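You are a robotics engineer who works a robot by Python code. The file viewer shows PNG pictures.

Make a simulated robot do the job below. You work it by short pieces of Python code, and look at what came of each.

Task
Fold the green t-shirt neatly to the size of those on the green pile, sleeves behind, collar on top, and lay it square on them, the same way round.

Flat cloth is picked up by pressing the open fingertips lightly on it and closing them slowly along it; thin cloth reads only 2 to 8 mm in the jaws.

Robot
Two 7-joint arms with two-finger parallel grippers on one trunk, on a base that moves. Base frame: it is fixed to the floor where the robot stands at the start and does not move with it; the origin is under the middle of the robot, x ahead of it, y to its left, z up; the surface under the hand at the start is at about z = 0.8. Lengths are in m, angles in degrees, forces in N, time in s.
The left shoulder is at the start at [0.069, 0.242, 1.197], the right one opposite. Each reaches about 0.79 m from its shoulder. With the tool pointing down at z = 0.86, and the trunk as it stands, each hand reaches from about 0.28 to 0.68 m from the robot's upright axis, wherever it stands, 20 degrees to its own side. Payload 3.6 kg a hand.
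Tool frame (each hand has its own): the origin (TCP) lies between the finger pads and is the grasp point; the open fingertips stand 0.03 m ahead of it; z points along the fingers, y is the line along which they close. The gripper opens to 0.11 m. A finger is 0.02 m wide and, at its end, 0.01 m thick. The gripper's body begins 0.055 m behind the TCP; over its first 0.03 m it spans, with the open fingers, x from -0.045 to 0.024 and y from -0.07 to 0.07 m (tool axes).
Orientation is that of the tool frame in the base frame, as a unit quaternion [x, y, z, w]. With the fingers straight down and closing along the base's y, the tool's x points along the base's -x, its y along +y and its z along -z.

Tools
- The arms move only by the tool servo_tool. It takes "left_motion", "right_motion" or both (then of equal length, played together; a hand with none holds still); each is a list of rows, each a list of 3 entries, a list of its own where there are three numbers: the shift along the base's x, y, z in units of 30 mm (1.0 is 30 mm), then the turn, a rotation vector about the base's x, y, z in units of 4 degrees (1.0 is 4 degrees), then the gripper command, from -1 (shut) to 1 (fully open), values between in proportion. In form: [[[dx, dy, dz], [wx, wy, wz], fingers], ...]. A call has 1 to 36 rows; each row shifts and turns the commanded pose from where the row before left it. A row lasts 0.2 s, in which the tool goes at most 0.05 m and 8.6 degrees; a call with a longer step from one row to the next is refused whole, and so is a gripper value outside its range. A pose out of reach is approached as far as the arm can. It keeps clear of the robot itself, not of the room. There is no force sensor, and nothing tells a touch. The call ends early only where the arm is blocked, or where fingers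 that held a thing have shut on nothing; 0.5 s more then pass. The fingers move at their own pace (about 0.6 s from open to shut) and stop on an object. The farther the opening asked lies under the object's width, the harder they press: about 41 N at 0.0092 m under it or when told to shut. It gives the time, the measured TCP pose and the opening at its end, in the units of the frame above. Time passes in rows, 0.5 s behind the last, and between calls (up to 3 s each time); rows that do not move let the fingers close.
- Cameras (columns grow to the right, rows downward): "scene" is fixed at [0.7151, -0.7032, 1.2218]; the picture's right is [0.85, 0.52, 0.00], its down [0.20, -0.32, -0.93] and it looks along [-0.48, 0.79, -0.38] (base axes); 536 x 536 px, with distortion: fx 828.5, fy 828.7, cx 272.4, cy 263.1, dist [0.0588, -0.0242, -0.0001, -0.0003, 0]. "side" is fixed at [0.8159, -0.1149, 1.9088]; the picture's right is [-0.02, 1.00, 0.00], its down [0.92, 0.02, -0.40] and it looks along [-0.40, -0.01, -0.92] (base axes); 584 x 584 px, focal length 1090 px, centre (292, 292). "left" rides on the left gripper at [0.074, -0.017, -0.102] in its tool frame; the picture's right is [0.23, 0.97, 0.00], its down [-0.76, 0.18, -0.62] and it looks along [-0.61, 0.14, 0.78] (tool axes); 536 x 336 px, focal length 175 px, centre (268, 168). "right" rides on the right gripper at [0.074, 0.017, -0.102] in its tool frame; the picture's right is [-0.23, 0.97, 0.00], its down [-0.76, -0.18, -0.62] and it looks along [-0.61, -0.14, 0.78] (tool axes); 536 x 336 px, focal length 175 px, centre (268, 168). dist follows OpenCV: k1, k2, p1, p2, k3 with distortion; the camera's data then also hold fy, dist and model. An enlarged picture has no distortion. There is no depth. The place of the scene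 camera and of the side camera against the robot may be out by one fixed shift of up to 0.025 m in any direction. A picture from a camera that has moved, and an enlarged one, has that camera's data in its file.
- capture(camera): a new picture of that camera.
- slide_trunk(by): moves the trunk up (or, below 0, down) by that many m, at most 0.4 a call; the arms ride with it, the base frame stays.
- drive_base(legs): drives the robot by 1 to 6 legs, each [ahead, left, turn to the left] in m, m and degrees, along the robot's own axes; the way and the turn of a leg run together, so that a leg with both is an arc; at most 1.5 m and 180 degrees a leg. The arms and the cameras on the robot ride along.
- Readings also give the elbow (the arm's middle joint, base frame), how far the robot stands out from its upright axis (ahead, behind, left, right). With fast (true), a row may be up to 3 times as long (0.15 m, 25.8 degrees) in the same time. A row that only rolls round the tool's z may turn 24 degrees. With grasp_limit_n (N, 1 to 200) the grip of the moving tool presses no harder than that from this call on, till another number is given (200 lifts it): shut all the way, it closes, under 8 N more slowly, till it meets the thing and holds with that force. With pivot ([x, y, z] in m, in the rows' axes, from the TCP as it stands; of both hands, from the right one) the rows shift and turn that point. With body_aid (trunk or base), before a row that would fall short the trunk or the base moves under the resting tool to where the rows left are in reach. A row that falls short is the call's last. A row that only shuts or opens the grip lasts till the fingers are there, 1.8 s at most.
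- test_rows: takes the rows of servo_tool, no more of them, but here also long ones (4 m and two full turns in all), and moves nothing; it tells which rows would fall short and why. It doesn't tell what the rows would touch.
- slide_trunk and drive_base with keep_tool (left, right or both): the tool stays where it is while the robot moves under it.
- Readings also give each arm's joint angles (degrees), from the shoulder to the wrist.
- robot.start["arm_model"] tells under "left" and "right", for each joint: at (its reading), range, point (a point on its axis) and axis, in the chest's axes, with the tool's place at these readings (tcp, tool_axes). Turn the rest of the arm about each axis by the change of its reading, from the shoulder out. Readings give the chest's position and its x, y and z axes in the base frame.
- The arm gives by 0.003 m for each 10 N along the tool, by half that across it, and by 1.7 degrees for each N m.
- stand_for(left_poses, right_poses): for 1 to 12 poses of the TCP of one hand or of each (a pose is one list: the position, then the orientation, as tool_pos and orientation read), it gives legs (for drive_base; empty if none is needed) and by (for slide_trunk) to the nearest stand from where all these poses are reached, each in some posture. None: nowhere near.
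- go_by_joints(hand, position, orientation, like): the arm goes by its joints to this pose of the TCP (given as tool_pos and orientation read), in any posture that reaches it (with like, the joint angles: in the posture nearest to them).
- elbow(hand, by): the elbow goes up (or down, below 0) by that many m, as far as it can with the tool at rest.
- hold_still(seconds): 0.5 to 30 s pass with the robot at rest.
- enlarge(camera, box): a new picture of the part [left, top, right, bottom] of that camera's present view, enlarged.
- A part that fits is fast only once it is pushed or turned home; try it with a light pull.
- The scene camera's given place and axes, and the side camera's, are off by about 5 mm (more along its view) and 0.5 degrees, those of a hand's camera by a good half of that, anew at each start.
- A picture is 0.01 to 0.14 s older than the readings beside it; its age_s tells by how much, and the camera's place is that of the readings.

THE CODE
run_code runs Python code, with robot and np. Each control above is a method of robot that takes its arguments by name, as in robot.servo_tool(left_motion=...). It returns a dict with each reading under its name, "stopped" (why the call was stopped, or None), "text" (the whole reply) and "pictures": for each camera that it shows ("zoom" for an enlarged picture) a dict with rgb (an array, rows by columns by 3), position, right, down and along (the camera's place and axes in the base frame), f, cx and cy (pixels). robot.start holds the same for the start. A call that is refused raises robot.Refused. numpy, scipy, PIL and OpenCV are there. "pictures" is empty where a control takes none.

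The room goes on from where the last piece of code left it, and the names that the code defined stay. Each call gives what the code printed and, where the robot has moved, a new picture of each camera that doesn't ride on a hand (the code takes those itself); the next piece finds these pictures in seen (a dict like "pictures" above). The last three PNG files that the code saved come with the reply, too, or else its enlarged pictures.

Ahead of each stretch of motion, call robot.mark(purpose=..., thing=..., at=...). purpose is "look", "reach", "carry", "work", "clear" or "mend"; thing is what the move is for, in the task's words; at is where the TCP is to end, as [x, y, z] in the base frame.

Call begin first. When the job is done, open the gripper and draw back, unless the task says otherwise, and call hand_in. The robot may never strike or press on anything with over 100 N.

Request:
begin()

```text
The code runs in /workdir/runs/start0.
t: 0.0
left_tool_pos: [0.4131, 0.0172, 1.1174]
left_orientation: [0.001, 1.0, 0.001, 0.0]
left_grip_width: 0.1102
left_joint angles: [115.7, 16.3, -90.0, 101.5, 144.3, -111.8, 121.7]
left_elbow: [0.3621, 0.3009, 1.2908]
right_tool_pos: [0.3427, -0.3311, 1.1426]
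right_orientation: [0.004, 1.0, 0.0, 0.003]
right_grip_width: 0.1102
right_joint angles: [161.2, 72.4, -131.7, 127.8, 154.4, -117.7, 90.0]
right_elbow: [0.1379, -0.532, 1.291]
trunk travel left (down, up): [-0.313, 0.45]
robot x, y, heading: [0.0015, -0.0023, -0.2]
stands out: [0.47, 0.28, 0.35, 0.61]
chest position: [0.0497, -0.0003, 1.1994]
chest axes: [[0.9906, 0.0, -0.1366], [0.0, 1.0, 0.0002], [0.1366, -0.0002, 0.9906]]
at 0 s; pictures: scene, side
```

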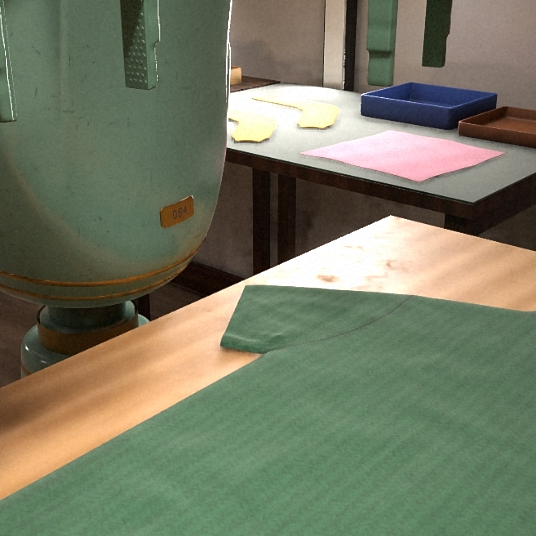

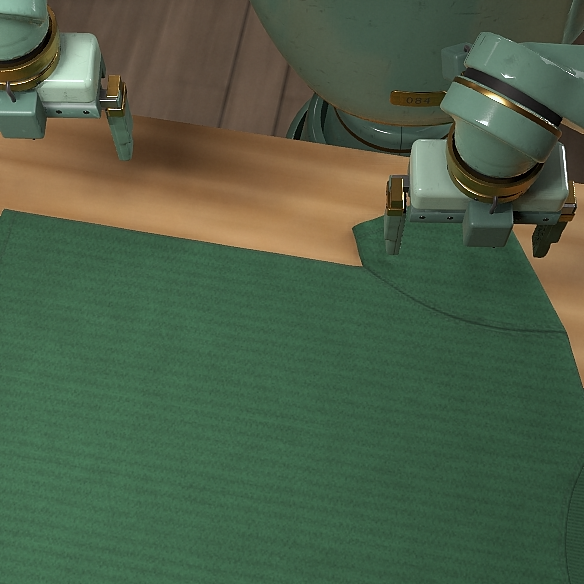

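```python
from PIL import Image
import os
print(robot.start.keys())
print(robot.start['arm_model'])
def save(p,name,scale=1):
    im=Image.fromarray(p['rgb'])
    if scale!=1: im=im.resize((int(im.width*scale),int(im.height*scale)),Image.LANCZOS)
    im.save(name)
P={}
for c in ['left','right']:
    r=robot.capture(camera=c)
    p=r['pictures'][c]; P[c]=p
    print({k:v for k,v in p.items() if k!='rgb'})
    save(p,c+'0.png',2)
for c in ['scene','side']:
    print({k:v for k,v in robot.start['pictures'][c].items() if k!='rgb'})
print(r['text'])
```

```text
dict_keys(['stopped', 'text', 't', 'left_tool_pos', 'left_orientation', 'left_grip_width', 'left_joint angles', 'left_elbow', 'right_tool_pos', 'right_orientation', 'right_grip_width', 'right_joint angles', 'right_elbow', 'trunk travel left (down, up)', 'robot x, y, heading', 'stands out', 'chest position', 'chest axes', 'pictures', 'arm_model'])
{'left': {'at': [115.7, 16.32, -90.01, 101.45, 144.26, -111.8, 121.74], 'range': [[-66.0, 170.0], [-23.0, 147.0], [-147.0, 147.0], [2.0, 144.0], [-164.0, 164.0], [-164.0, 164.0], [-172.0, 172.0]], 'point': [[0.0194, 0.1739, 0.0002], [0.0194, 0.2419, 0.0002], [0.1003, 0.2682, 0.0391], [0.2965, 0.3016, 0.1337], [0.3298, 0.2123, 0.1497], [0.3448, 0.0171, 0.1569], [0.3523, 0.0173, 0.1024]], 'axis': [[0.0, -1.0, 0.0002], [-0.434, 0.0002, 0.9009], [-0.8646, -0.2811, -0.4165], [0.434, 0.0001, -0.9009], [-0.0766, 0.9964, -0.0368], [-0.7974, 0.4553, 0.3961], [-0.1365, -0.0023, 0.9906]], 'slides': [False, False, False, False, False, False, False], 'tcp': [0.3707, 0.0176, -0.0313], 'tool_axes': [[-0.9906, 0.0013, -0.1365], [0.0009, 1.0, 0.0024], [0.1365, 0.0023, -0.9906]]}, 'right': {'at': [161.21, 72.36, -131.66, 127.77, 154.37, -117.71, 90.03], 'range': [[-66.0, 170.0], [-23.0, 147.0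], [-147.0, 147.0], [2.0, 144.0], [-164.0, 164.0], [-164.0, 164.0], [-172.0, 172.0]], 'point': [[0.0194, -0.1735, 0.0002], [0.0194, -0.2415, 0.0002], [0.0285, -0.3307, 0.0271], [0.0748, -0.5322, 0.1032], [0.1494, -0.4799, 0.1354], [0.2706, -0.3305, 0.1722], [0.2785, -0.3306, 0.1178]], 'axis': [[0.0, -1.0, 0.0002], [0.9469, -0.0001, -0.3217], [0.0975, -0.9529, 0.2871], [-0.5036, 0.2016, 0.8401], [0.6188, 0.7627, 0.188], [0.9285, -0.0061, -0.3713], [0.1429, -0.0011, -0.9897]], 'slides': [False, False, False, False, False, False, False], 'tcp': [0.2978, -0.3307, -0.0158], 'tool_axes': [[-0.9897, 0.0069, -0.1429], [0.007, 1.0, -0.0001], [0.1429, -0.0011, -0.9897]]}}
{'position': array([ 3.3960e-01, -9.0000e-04,  1.2198e+00]), 'right': array([-0.2267,  0.9739,  0.0025]), 'down': array([0.7624, 0.1758, 0.6228]), 'along': array([ 0.6061,  0.143 , -0.7825]), 'f': 175.0, 'cx': 268.0, 'cy': 168.0, 'age_s': 0.117}
{'position': array([ 0.2688, -0.314 ,  1.2445]), 'right': array([2.333e-01, 9.724e-01, 2.000e-04]), 'down': array([ 0.7572, -0.1818,  0.6274]), 'along': array([ 0.6102, -0.1463, -0.7787]), 'f': 175.0, 'cx': 268.0, 'cy': 168.0, 'age_s': 0.102}
{'position': array([ 0.7151, -0.7032,  1.2218]), 'right': array([0.8536, 0.521 , 0.    ]), 'down': array([ 0.1958, -0.3208, -0.9267]), 'along': array([-0.4828,  0.791 , -0.3758]), 'f': 828.5, 'cx': 272.4, 'cy': 263.1, 'fy': 828.7, 'dist': array([ 0.0588, -0.0242, -0.0001, -0.0003,  0.    ]), 'model': 'radial', 'age_s': 0.109}
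{'position': array([ 0.8159, -0.1149,  1.9088]), 'right': array([-0.0243,  0.9997,  0.    ]), 'down': array([ 0.9177,  0.0223, -0.3966]), 'along': array([-0.3965, -0.0097, -0.918 ]), 'f': 1089.8, 'cx': 292.0, 'cy': 292.0, 'age_s': 0.127}
taken
at 0 s; pictures: left0.png, right0.png
```

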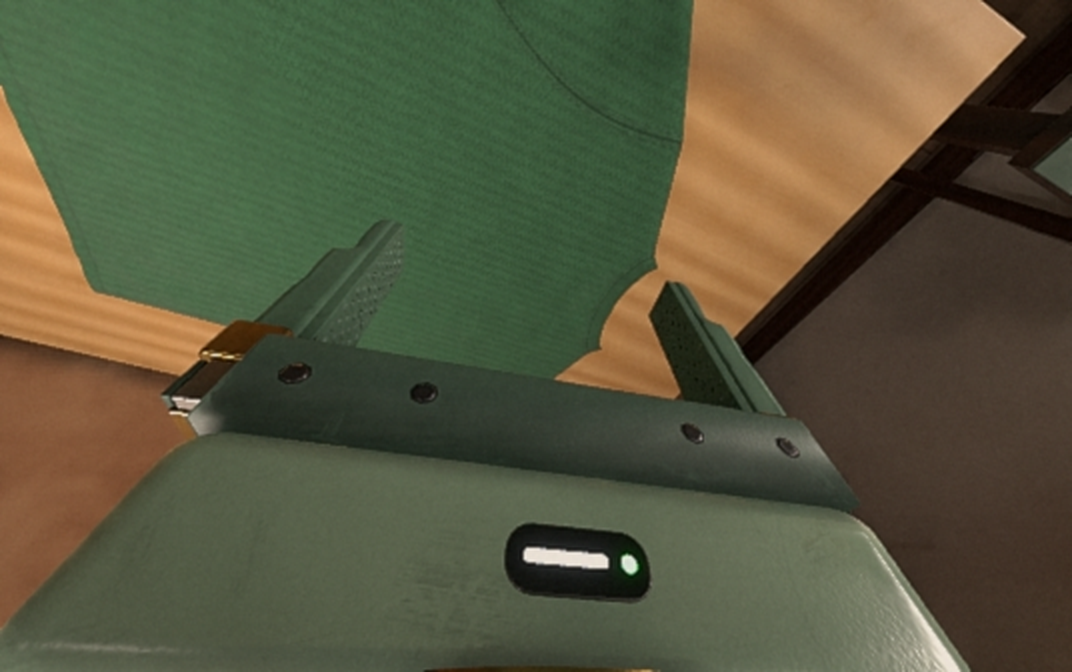

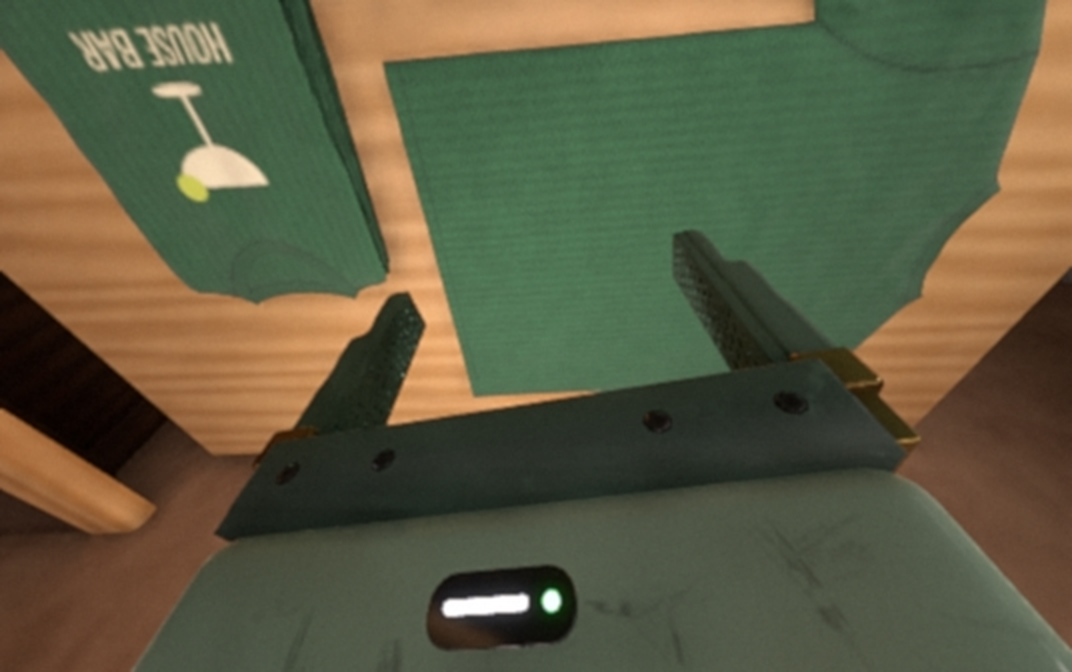

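```python
import cv2
def ray(p,u,v):
    x=(u-p['cx'])/p['f']; y=(v-p['cy'])/p.get('fy',p['f'])
    if 'dist' in p:
        K=np.array([[p['f'],0,p['cx']],[0,p['fy'],p['cy']],[0,0,1]])
        x,y=cv2.undistortPoints(np.array([[[u,v]]],float),K,np.array(p['dist'],float))[0,0]
    return p['along']+x*p['right']+y*p['down']
def onz(p,u,v,z=0.8):
    d=ray(p,u,v); return p['position']+d*(z-p['position'][2])/d[2]
def proj(p,X):
    X=np.asarray(X,float); d=X-p['position']
    w=d@p['along']; x=d@p['right']/w; y=d@p['down']/w
    if 'dist' in p:
        k=p['dist']; r2=x*x+y*y; s=1+k[0]*r2+k[1]*r2*r2; x=x*s;y=y*s
    u=p['cx']+p['f']*x; v=p['cy']+p.get('fy',p['f'])*y
    u=np.where(w>0.02,u,-1e4)
    return u,v
def tri(obs):
    A=np.zeros((3,3));b=np.zeros(3)
    for p,u,v in obs:
        d=ray(p,u,v);d/=np.linalg.norm(d);M=np.eye(3)-np.outer(d,d);A+=M;b+=M@p['position']
    X=np.linalg.solve(A,b)
    return X,[np.round(np.array(proj(p,X))-[u,v],1) for p,u,v in obs]
def plan(p,z=0.8,xr=(0.1,1.2),yr=(-1.0,0.6),s=700,grid=0.1):
    # image up = +x, image left = +y
    W=int((yr[1]-yr[0])*s);H=int((xr[1]-xr[0])*s)
    ys=yr[1]-np.arange(W)/s; xs=xr[1]-np.arange(H)/s
    Y,X=np.meshgrid(ys,xs)
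    u,v=proj(p,np.stack([X,Y,np.full_like(X,z)],-1))
    im=cv2.remap(p['rgb'],u.astype(np.float32),v.astype(np.float32),cv2.INTER_CUBIC)
    im=im.copy()
    if grid:
        ov=im.copy()
        for x in np.arange(np.ceil(xr[0]/grid)*grid,xr[1],grid):
            r=int(round((xr[1]-x)*s)); cv2.line(ov,(0,r),(W,r),(255,255,255),1); cv2.putText(im,'%.2f'%x,(2,r-2),0,0.4,(255,255,0),1);cv2.putText(ov,'%.2f'%x,(2,r-2),0,0.4,(255,255,0),1)
        for y in np.arange(np.ceil(yr[0]/grid)*grid,yr[1],grid):
            c=int(round((yr[1]-y)*s)); cv2.line(ov,(c,0),(c,H),(255,255,255),1); cv2.putText(im,'%.2f'%y,(c+2,12),0,0.4,(255,255,0),1);cv2.putText(ov,'%.2f'%y,(c+2,12),0,0.4,(255,255,0),1)
        im=cv2.addWeighted(im,0.75,ov,0.25,0)
    return im
S0=robot.start['pictures']; P.update(S0)
P0=dict(P)
print('hem near',tri([(P['side'],3,209),(P['right'],385/2,63/2)]))
print('armpit',tri([(P['side'],362,267),(P['right'],815/2,21/2),(P['scene'],263,353)]))
print('shoulder',tri([(P['side'],566,332),(P['left'],683/2,141/2),(P['scene'],415,295),(P['right'],1039/2,49/2)]))
print('neck',tri([(P['left'],657/2,266/2),(P['right'],999/2,189/2)]))
print('neck2',tri([(P['left'],600/2,349/2),(P['right'],921/2,294/2)]))
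print('hemfar',tri([(P['left'],93/2,290/2),(P['right'],474/2,396/2)]))
print('sleeve',tri([(P['side'],353,227),(P['scene'],220,346)]))
print('table corner',tri([(P['left'],1025/2,38/2),(P['scene'],391,215)]))
for c in ['left','right','side']:
    Image.fromarray(plan(P[c])).save('plan_'+c+'.png')
```

```text
hem near (array([ 0.24035888, -0.46195383,  0.79836329]), [array([-1.1, -0.2]), array([ 0.6, -0.1])])
armpit (array([ 0.30632499, -0.05149298,  0.80584859]), [array([-2. , -0.8]), array([ 2.1, -0.6]), array([0.4, 2. ])])
shoulder (array([0.37838051, 0.17050044, 0.80240596]), [array([-2.1,  0.1]), array([-0.1,  4. ]), array([-4.9,  2.9]), array([ 3.9, -1.8])])
neck (array([0.5192659 , 0.20466556, 0.79975977]), [array([-1.1,  1.8]), array([ 1.1, -2.4])])
neck2 (array([0.67453474, 0.18278853, 0.79477278]), [array([-0.3,  0.6]), array([ 0. , -0.7])])
hemfar (array([ 0.72908796, -0.54506832,  0.79811036]), [array([-0.5,  1. ]), array([-0. , -0.8])])
sleeve (array([ 0.25740838, -0.05972559,  0.80650548]), [array([-0.2, -0.5]), array([0.5, 0.2])])
table corner (array([0.23099251, 0.43119942, 0.80609285]), [array([-1.2,  4.2]), array([-4. ,  0.7])])
at 0 s; pictures: plan_left.png, plan_right.png, plan_side.png
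```

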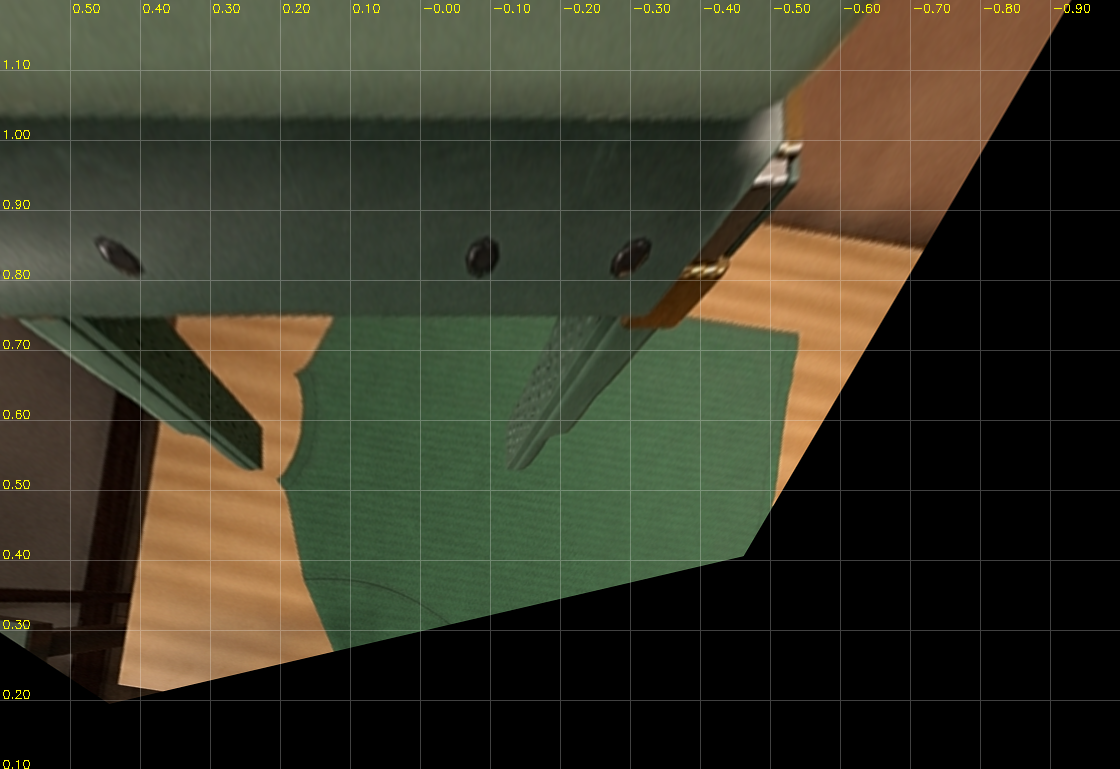

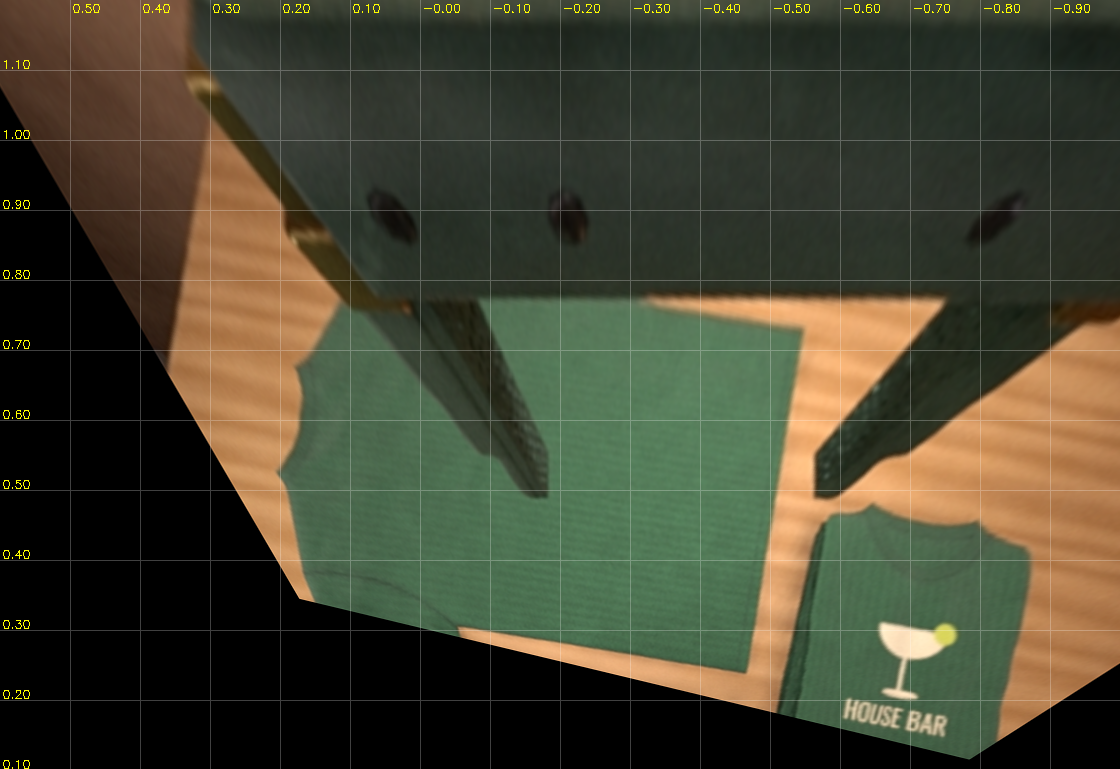

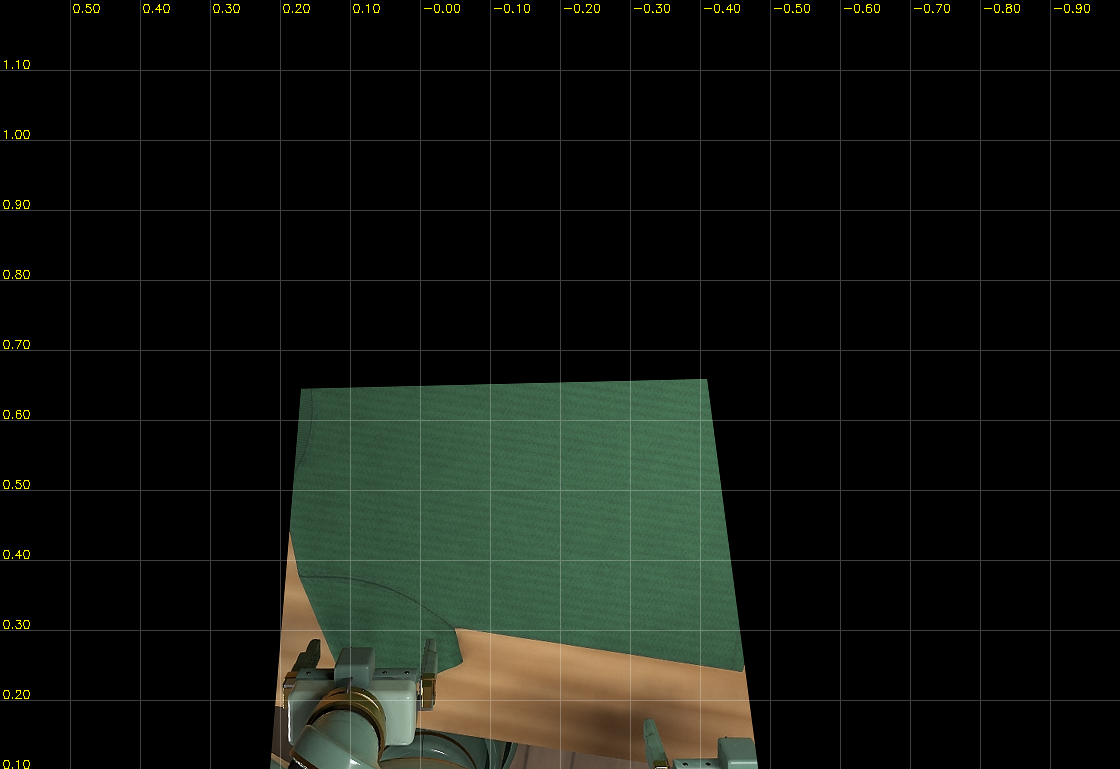

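```python
from scipy.spatial.transform import Rotation as R
for n,(c,u,v) in dict(cufftop=('scene',246,285),cufflow=('scene',220,346),armpit=('scene',263,353),tc=('scene',391,215),te=('scene',0,388),te2=('side',135,119),te3=('side',410,156),te4=('side',583,183),farR=('right',213/2,453/2),redge=('right',0,270/2),chair=('right',155/2,510/2),far1=('left',0,335/2),far2=('left',180/2,375/2)).items():
    print(n,onz(P[c],u,v,0.803).round(3))
def quat(yaw=0,tilt=0):
    # tilt>0: fingers point ahead (away from the robot) about the closing line
    return (R.from_euler('z',yaw,degrees=True)*R.from_euler('y',-tilt,degrees=True)*R.from_quat([0,1,0,0])).as_quat()
print(R.from_quat(quat(0,30)).as_matrix().round(2))
for x in [0.7,0.75,0.8,0.85,0.9,0.95]:
    for t in [0,30,50]:
        r=robot.stand_for(left_poses=[[x,0.242,0.83]+list(quat(0,t))])
        print(x,t,r['text'][:200].replace('\n',' | '))
r=robot.enlarge(camera='right',box=[0,0,220,170]); save(r['pictures']['zoom'],'z1.png'); Z1=r['pictures']['zoom']
print({k:(v if k!='rgb' else v.shape) for k,v in Z1.items()})
```

```text
cufftop [0.187 0.098 0.803]
cufflow [ 0.253 -0.054  0.803]
armpit [ 0.301 -0.043  0.803]
tc [0.231 0.446 0.803]
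te [ 0.119 -0.237  0.803]
te2 [ 0.119 -0.318  0.803]
te3 [0.162 0.007 0.803]
te4 [0.193 0.206 0.803]
farR [ 0.771 -1.171  0.803]
redge [ 0.323 -1.102  0.803]
chair [ 0.961 -1.538  0.803]
far1 [ 0.843 -0.714  0.803]
far2 [ 0.876 -0.483  0.803]
[[-0.87  0.    0.5 ]
 [ 0.    1.    0.  ]
 [-0.5   0.   -0.87]]
0.7 0 legs: [[0.075, 0.0, 0.0], [0.0, 0.0, -30.0]] | by: 0.0
0.7 30 legs: [] | by: -0.2
0.7 50 legs: [] | by: -0.1
0.75 0 legs: [[0.075, 0.075, 0.0], [0.0, 0.0, -60.0]] | by: 0.0
0.75 30 legs: [] | by: -0.3
0.75 50 legs: [] | by: -0.2
0.8 0 legs: [[0.075, 0.15, 0.0], [0.0, 0.0, -60.0]] | by: 0.0
0.8 30 legs: [[0.075, 0.075, 0.0], [0.0, 0.0, -30.0]] | by: 0.0
0.8 50 legs: [] | by: -0.3
0.85 0 legs: [[0.6, 0.525, 0.0], [0.0, 0.0, -30.0]] | by: -0.1
0.85 30 legs: [[0.075, 0.15, 0.0], [0.0, 0.0, -60.0]] | by: 0.0
0.85 50 legs: [] | by: -0.3
0.9 0 legs: [[0.6, 0.525, 0.0], [0.0, 0.0, -30.0]] | by: -0.1
0.9 30 legs: [[0.075, 0.15, 0.0], [0.0, 0.0, -60.0]] | by: 0.0
0.9 50 legs: [[0.075, 0.15, 0.0], [0.0, 0.0, -60.0]] | by: 0.0
0.95 0 legs: [[0.6, 0.525, 0.0], [0.0, 0.0, -30.0]] | by: -0.1
0.95 30 legs: [[0.6, 0.525, 0.0], [0.0, 0.0, -30.0]] | by: -0.1
0.95 50 legs: [[0.075, 0.15, 0.0], [0.0, 0.0, -60.0]] | by: 0.0
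{'position': array([ 0.2688, -0.314 ,  1.2445]), 'right': array([2.333e-01, 9.724e-01, 2.000e-04]), 'down': array([ 0.7572, -0.1818,  0.6274]), 'along': array([ 0.6102, -0.1463, -0.7787]), 'f': 345.8, 'cx': 529.7, 'cy': 332.0, 'age_s': 0.102, 'rgb': (336, 536, 3)}
at 0 s; pictures: scene, side, z1.png
```

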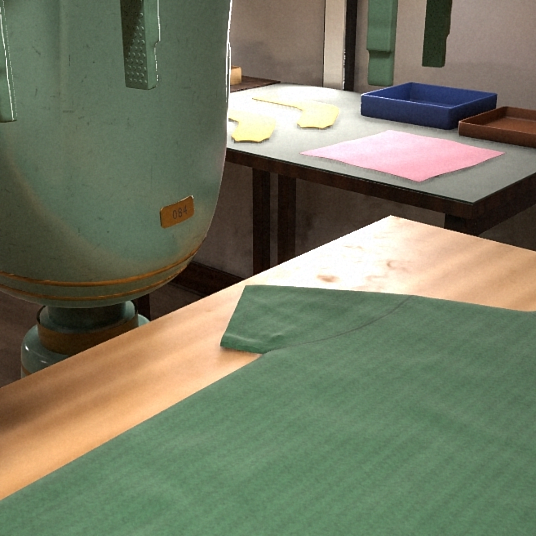

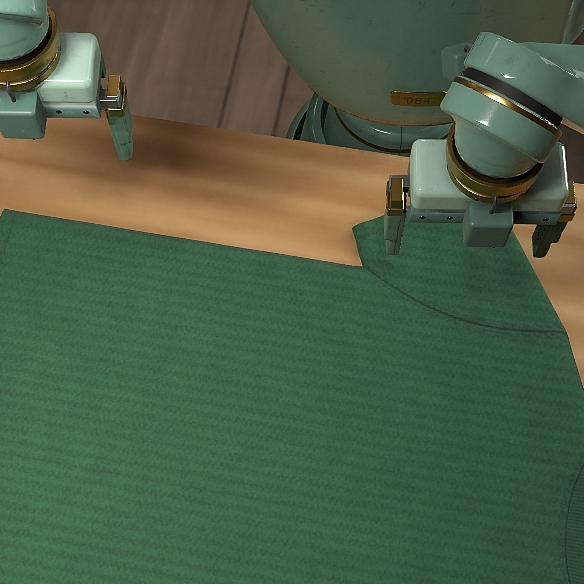

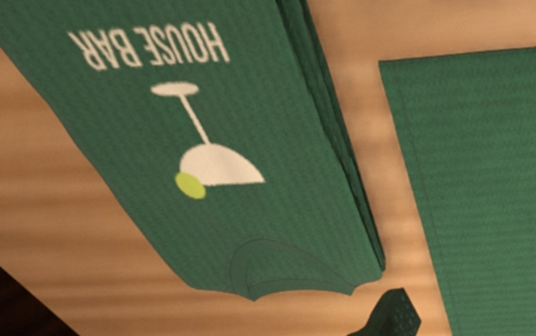

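```python
print('plate',tri([(P['side'],416,99),(P['scene'],177,211)]))
st=robot.start
def rows_to(hand,pos,q,g=1,state=None):
    s=state or st
    p0=np.array(s[hand+'_tool_pos']);r0=R.from_quat(s[hand+'_orientation'])
    w=(R.from_quat(q)*r0.inv()).as_rotvec(degrees=True)
    return [[list((np.array(pos)-p0)/0.03),list(w/4),g]]
for t in [0,20,35,50]:
    for x in [0.62,0.66,0.70,0.74]:
        r=robot.test_rows(left_motion=rows_to('left',[x,0.22,0.83],quat(0,t)))
        print(t,x,r['text'][:330].replace('\n',' | '))
print(r.keys())
```

```text
plate (array([1.61125774e-01, 7.71048515e-04, 9.23653758e-01]), [array([-0.7, -1.6]), array([1.4, 0.7])])
0 0.62 every row is in reach
0 0.66 left hand would fall short: row 1 (row 1: the arm is stretched; short by 0.019 m and 0.0 degrees; the last pose is in reach with the trunk moved by -0.1 m; with body_aid the robot looks for a place from which the rows are in reach)
0 0.7 left hand would fall short: row 1 (row 1: the arm is stretched; short by 0.069 m and 0.0 degrees; the last pose is in reach with the trunk moved by -0.2 m; with body_aid the robot looks for a place from which the rows are in reach)
0 0.74 left hand would fall short: row 1 (row 1: the arm is stretched; short by 0.119 m and 0.0 degrees; the last pose is in reach with the trunk moved by -0.3 m; with body_aid the robot looks for a place from which the rows are in reach)
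20 0.62 every row is in reach
20 0.66 every row is in reach
20 0.7 every row is in reach
20 0.74 left hand would fall short: row 1 (row 1: the arm is stretched; short by 0.046 m and 2.0 degrees; the last pose is in reach with the trunk moved by -0.15 m; with body_aid the robot looks for a place from which the rows are in reach)
35 0.62 every row is in reach
35 0.66 every row is in reach
35 0.7 every row is in reach
35 0.74 every row is in reach
50 0.62 every row is in reach
50 0.66 every row is in reach
50 0.7 every row is in reach
50 0.74 every row is in reach
dict_keys(['stopped', 'text', 'every row is in reach', 'pictures'])
at 0 s; pictures: scene, side
```

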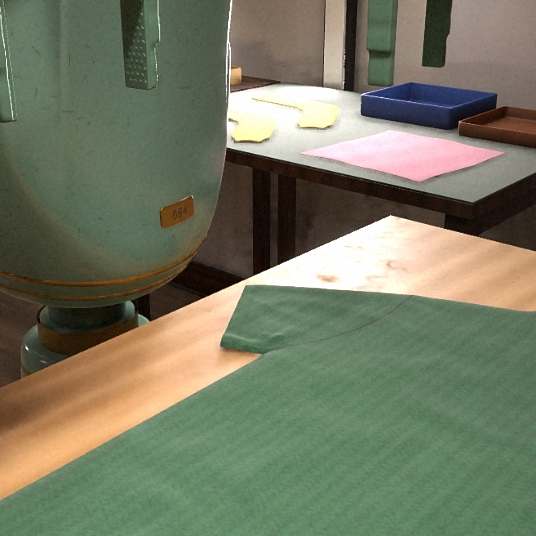

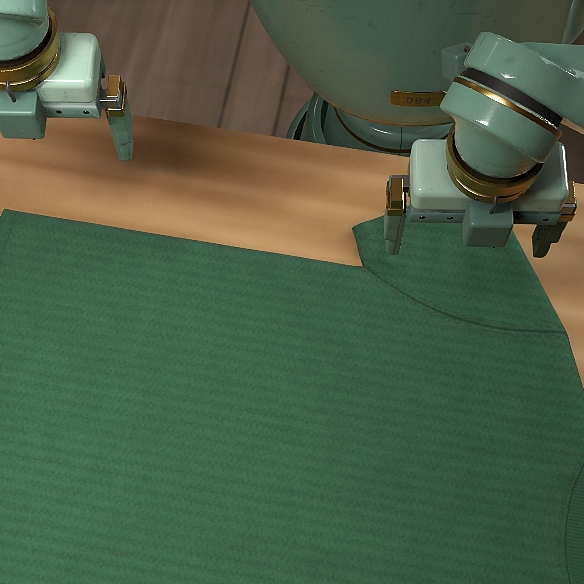

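```python
r=robot.enlarge(camera='scene',box=[200,250,340,390]); Z2=r['pictures']['zoom']; save(Z2,'z1.png',1.5)
r=robot.enlarge(camera='side',box=[0,170,110,280]); Z3=r['pictures']['zoom']; save(Z3,'z2.png',1.3)
r=robot.enlarge(camera='right',box=[110,40,220,160]); Z4=r['pictures']['zoom']; save(Z4,'z3.png',2)
```

```text
at 0 s; pictures: z1.png, z2.png, z3.png
```

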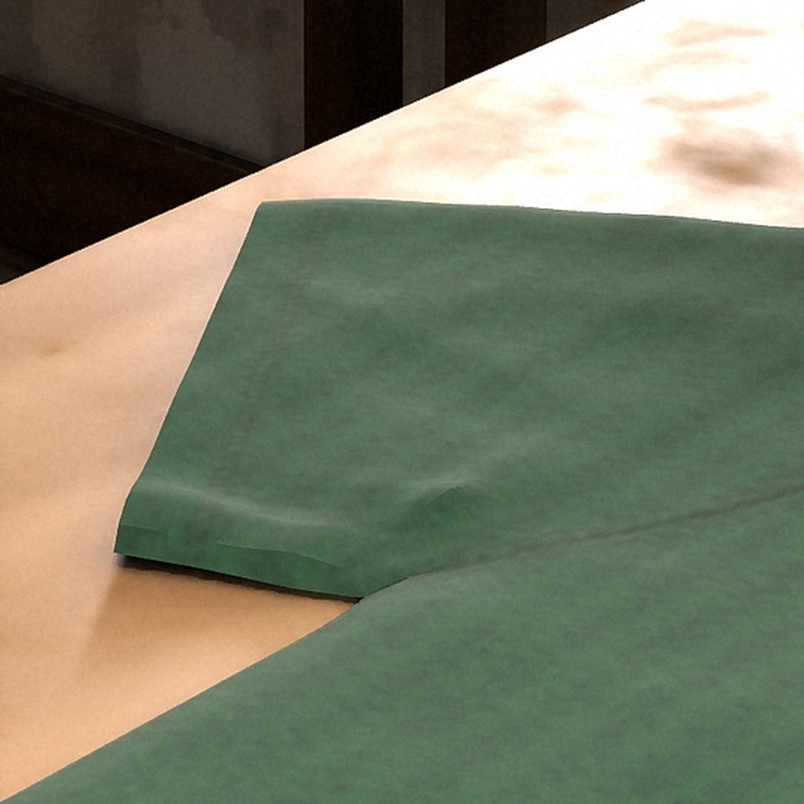

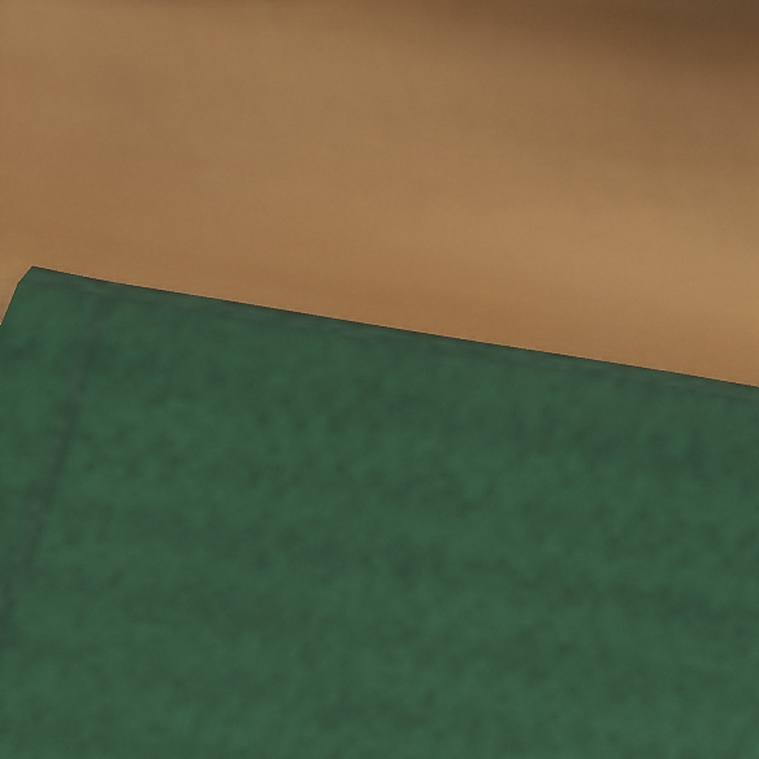

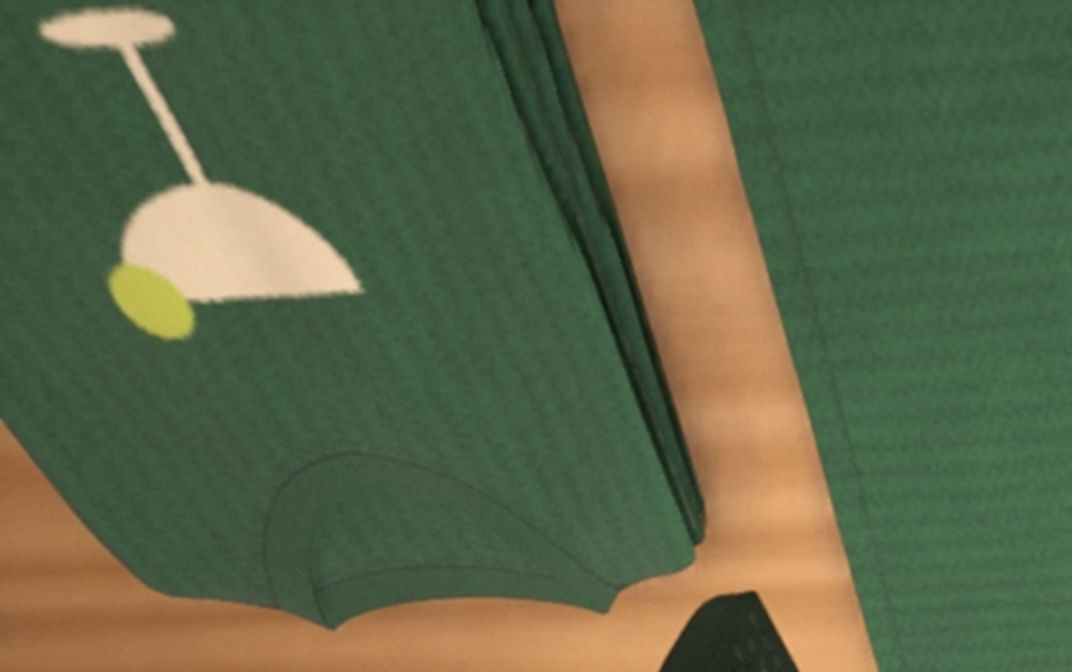

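```python
TH=-9.2
RT=R.from_euler('z',TH,degrees=True)
def B(u,v,z=0.8): return RT.apply([u,v,z])
def T(X): return RT.inv().apply(np.asarray(X,float))
def planT(p,z=0.803,ur=(0.05,1.0),vr=(-0.95,0.45),s=800,grid=0.1):
    q=dict(p)
    for k in ['position','right','down','along']: q[k]=T(p[k])
    return plan(q,z,ur,vr,s,grid)
def show(r):
    global st
    st=r
    print('t',r.get('t'),'stopped',r['stopped'],'base',r['robot x, y, heading'],'baseT',T(list(r['robot x, y, heading'][:2])+[0]).round(3)[:2],'trunk',r['trunk travel left (down, up)'])
    for h in ['left','right']:
        print(h,'T',T(r[h+'_tool_pos']).round(4),'w',r[h+'_grip_width'],'elb',T(r[h+'_elbow']).round(2),'j',r[h+'_joint angles'])
def cap(c): return robot.capture(camera=c)['pictures'][c]
robot.mark(purpose='reach',thing='green t-shirt',at=list(B(0.22,-0.137,1.117)))
r=robot.drive_base(legs=[[-0.2035,-0.135,-9.0]])
show(r);print(r['text'])
P1={c:cap(c) for c in ['left','right']}
save(P1['right'],'a.png',2)
Image.fromarray(planT(P1['right'])).save('b.png')
Image.fromarray(planT(P1['left'])).save('c.png')
```

```text
t 2.3 stopped None base [-0.2138, -0.1171, -9.0] baseT [-0.192 -0.15 ] trunk [-0.313, 0.45]
left T [ 0.2206 -0.1312  1.1167] w 0.1102 elb [0.17 0.15 1.29] j [115.7, 16.3, -90.0, 101.4, 144.2, -111.8, 121.7]
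right T [ 0.1515 -0.4795  1.1429] w 0.1102 elb [-0.05 -0.68  1.29] j [161.2, 72.3, -131.6, 127.7, 154.5, -117.8, 90.0]
t: 2.3
left_tool_pos: [0.1968, -0.1648, 1.1167]
left_orientation: [0.079, 0.997, 0.001, -0.001]
left_grip_width: 0.1102
left_joint angles: [115.7, 16.3, -90.0, 101.4, 144.2, -111.8, 121.7]
left_elbow: [0.1899, 0.123, 1.2909]
right_tool_pos: [0.0729, -0.4976, 1.1429]
right_orientation: [0.083, 0.997, -0.001, 0.003]
right_grip_width: 0.1102
right_joint angles: [161.2, 72.3, -131.6, 127.7, 154.5, -117.8, 90.0]
right_elbow: [-0.1629, -0.665, 1.2918]
trunk travel left (down, up): [-0.313, 0.45]
robot x, y, heading: [-0.2138, -0.1171, -9.0]
stands out: [0.47, 0.32, 0.35, 0.6]
chest position: [-0.1648, -0.1246, 1.1995]
chest axes: [[0.9781, -0.1563, -0.1376], [0.1577, 0.9875, -0.0006], [0.136, -0.0211, 0.9905]]
at 2 s; pictures: scene, side, a.png, b.png, c.png
```

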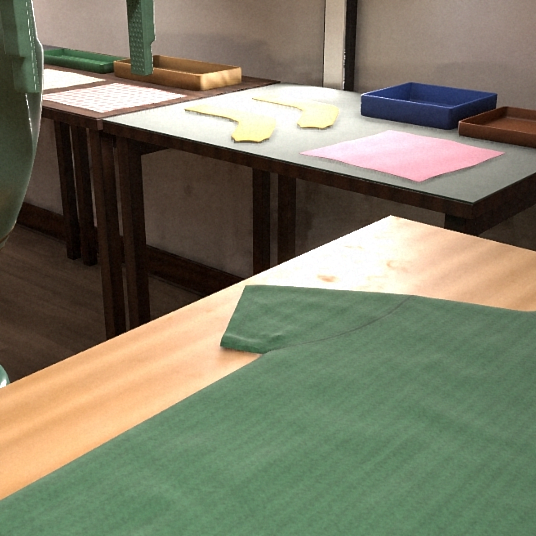

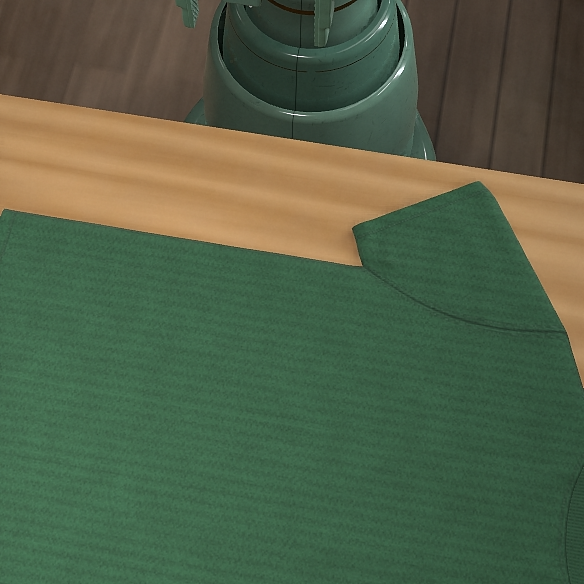

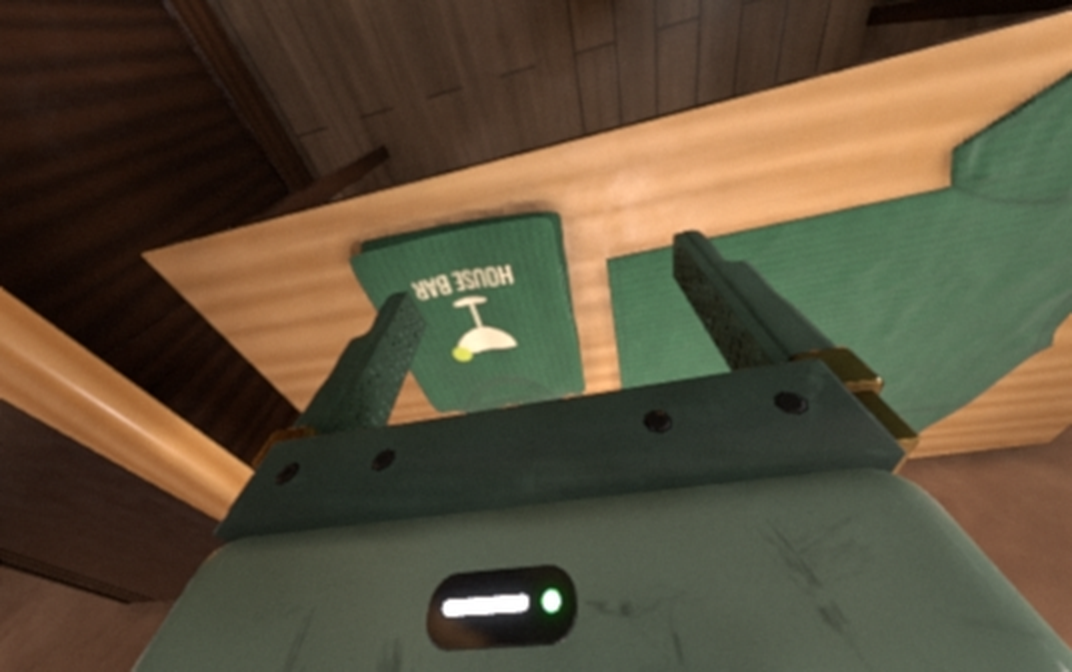

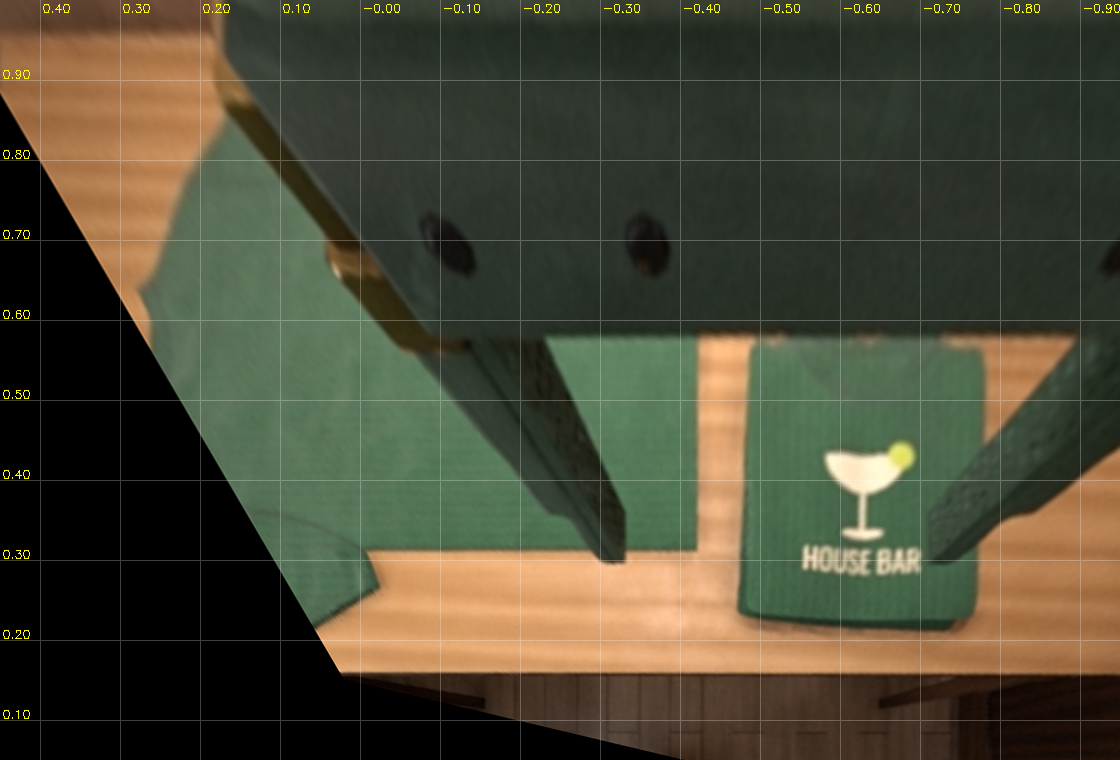

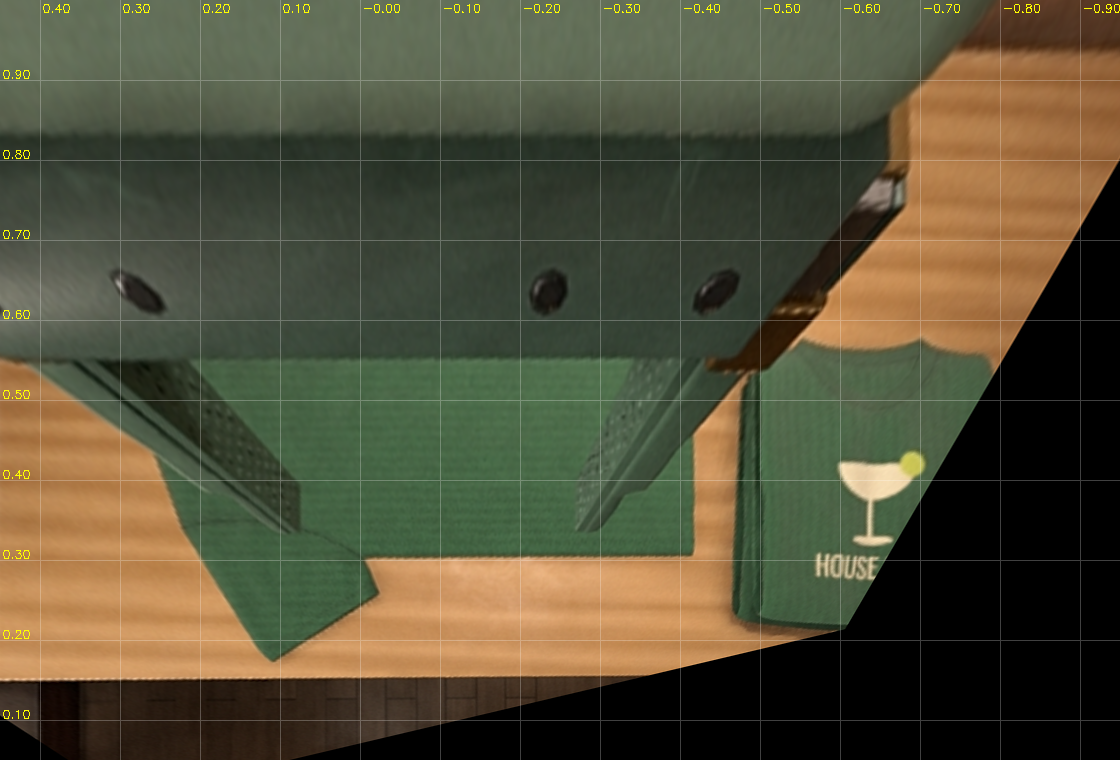

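```python
def lime(p):
    im=p['rgb'].astype(int); m=((im[...,1]>150)&(im[...,1]-im[...,2]>70)&(im[...,1]>=im[...,0]-8)).astype(np.uint8)
    n,l,s,c=cv2.connectedComponentsWithStats(m); i=1+np.argmax(s[1:,4]); return c[i],s[i,4]
obs=[]
for p in [P0['right'],P1['right'],P1['left']]:
    c,a=lime(p); print(c,a); obs.append((p,c[0],c[1]))
X,e=tri(obs); print(T(X),e)
print(T(tri(obs[:2])[0]))
r=robot.enlarge(camera='right',box=[160,90,320,220]); Z5=r['pictures']['zoom']
r=robot.enlarge(camera='left',box=[0,0,200,170]); Z6=r['pictures']['zoom']
zp=tri(obs[:2])[0][2]
kw=dict(ur=(0.15,0.65),vr=(-0.85,-0.38),s=1300,grid=0.05)
Image.fromarray(np.hstack([planT(Z5,zp,**kw),planT(Z1,zp,**kw)])).save('a.png')
save(Z5,'b.png',2); save(Z6,'c.png',2)
```

```text
[95.8677686 94.0661157] 121
[230.66 176.92] 50
[ 17.84761905 106.19047619] 105
[ 0.40603108 -0.66200531  0.83042626] [array([1.7, 0.7]), array([ 0.1, -1. ]), array([-2.9,  0.4])]
[ 0.40359246 -0.6596105   0.83710759]
at 2 s; pictures: a.png, b.png, c.png
```

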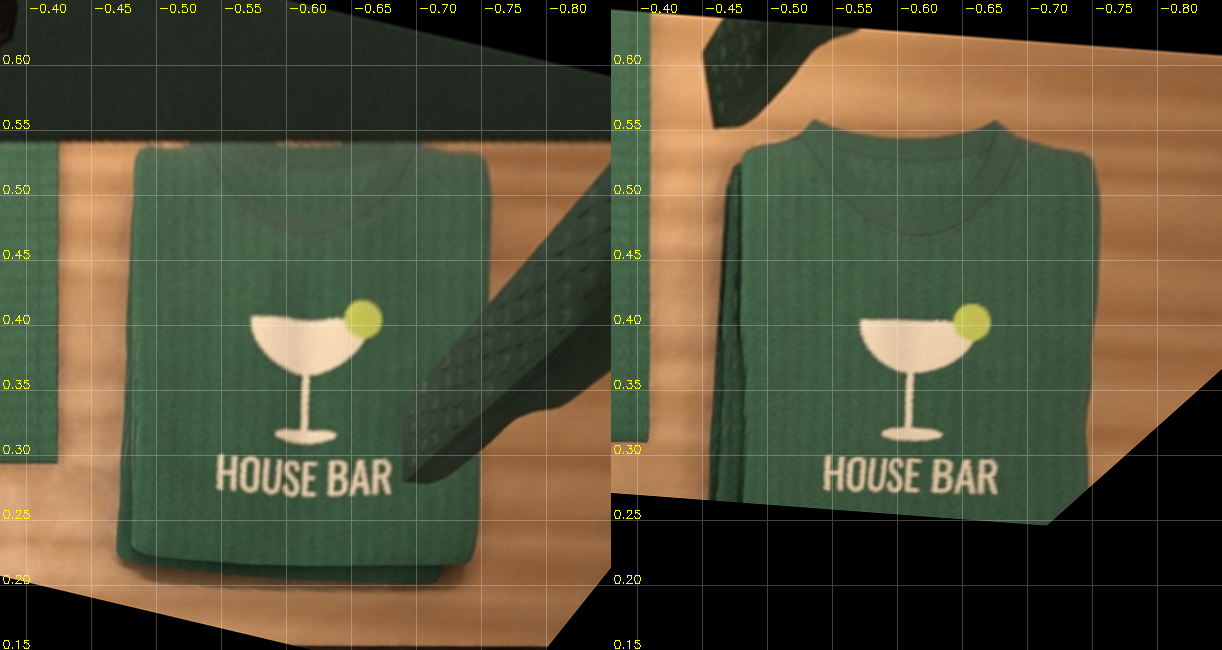

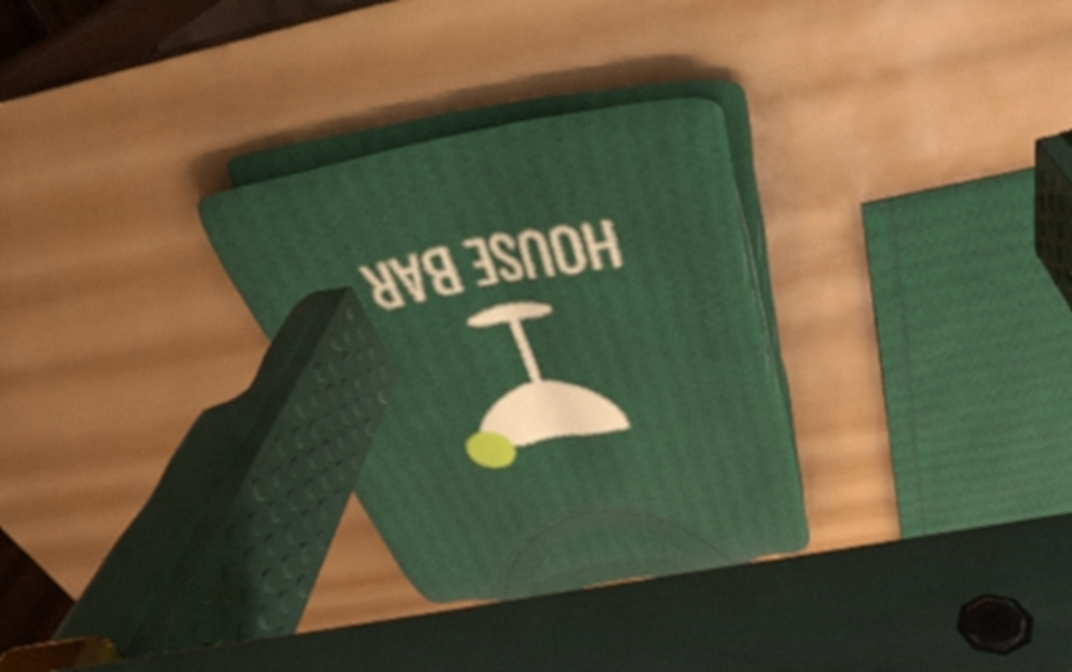

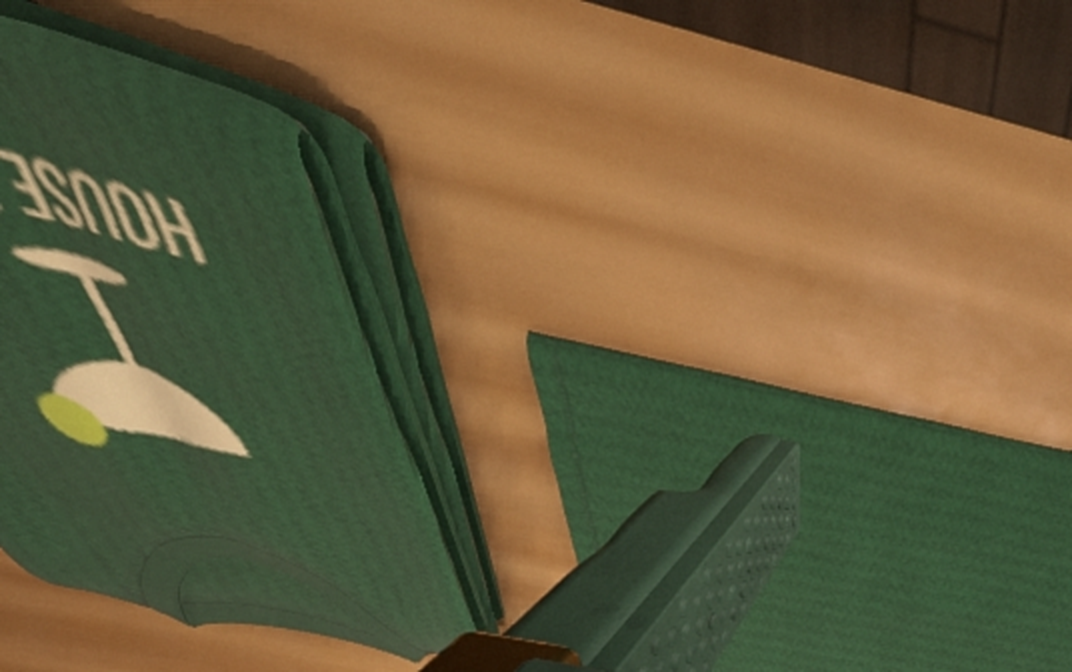

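```python
p=P1['left']
for uv in [(0.17,0.11),(0.26,-0.02)]: print(proj(p,B(*uv,0.803)))
u,v=proj(p,B(0.22,0.05,0.803))
r=robot.enlarge(camera='left',box=[int(u-55),int(v-35),int(u+55),int(v+35)]); Z7=r['pictures']['zoom']; save(Z7,'a.png',2)
r=robot.enlarge(camera='side',box=[340,160,510,300]); Z8=r['pictures']['zoom']; save(Z8,'b.png',1.5)
S1=seen['side']
for n,(u,v) in dict(ct=(481,181),cl=(353,227),ap=(362,267),sh=(566,332),hem=(4,209),e1=(0,94),e2=(583,183)).items(): print(n,T(onz(S1,u,v,0.803)).round(3))
Image.fromarray(planT(S1,ur=(0.1,0.7),vr=(-0.45,0.3),s=1300,grid=0.05)).save('c.png')
```

```text
(array(382.31545219), np.float64(77.18502842130275))
(array(310.02351053), np.float64(104.35372752885326))
ct [0.177 0.118 0.803]
cl [ 0.262 -0.018  0.803]
ap [0.31  0.    0.803]
sh [0.346 0.231 0.803]
hem [ 0.313 -0.413  0.803]
e1 [ 0.164 -0.463  0.803]
e2 [0.158 0.234 0.803]
at 2 s; pictures: a.png, b.png, c.png
```

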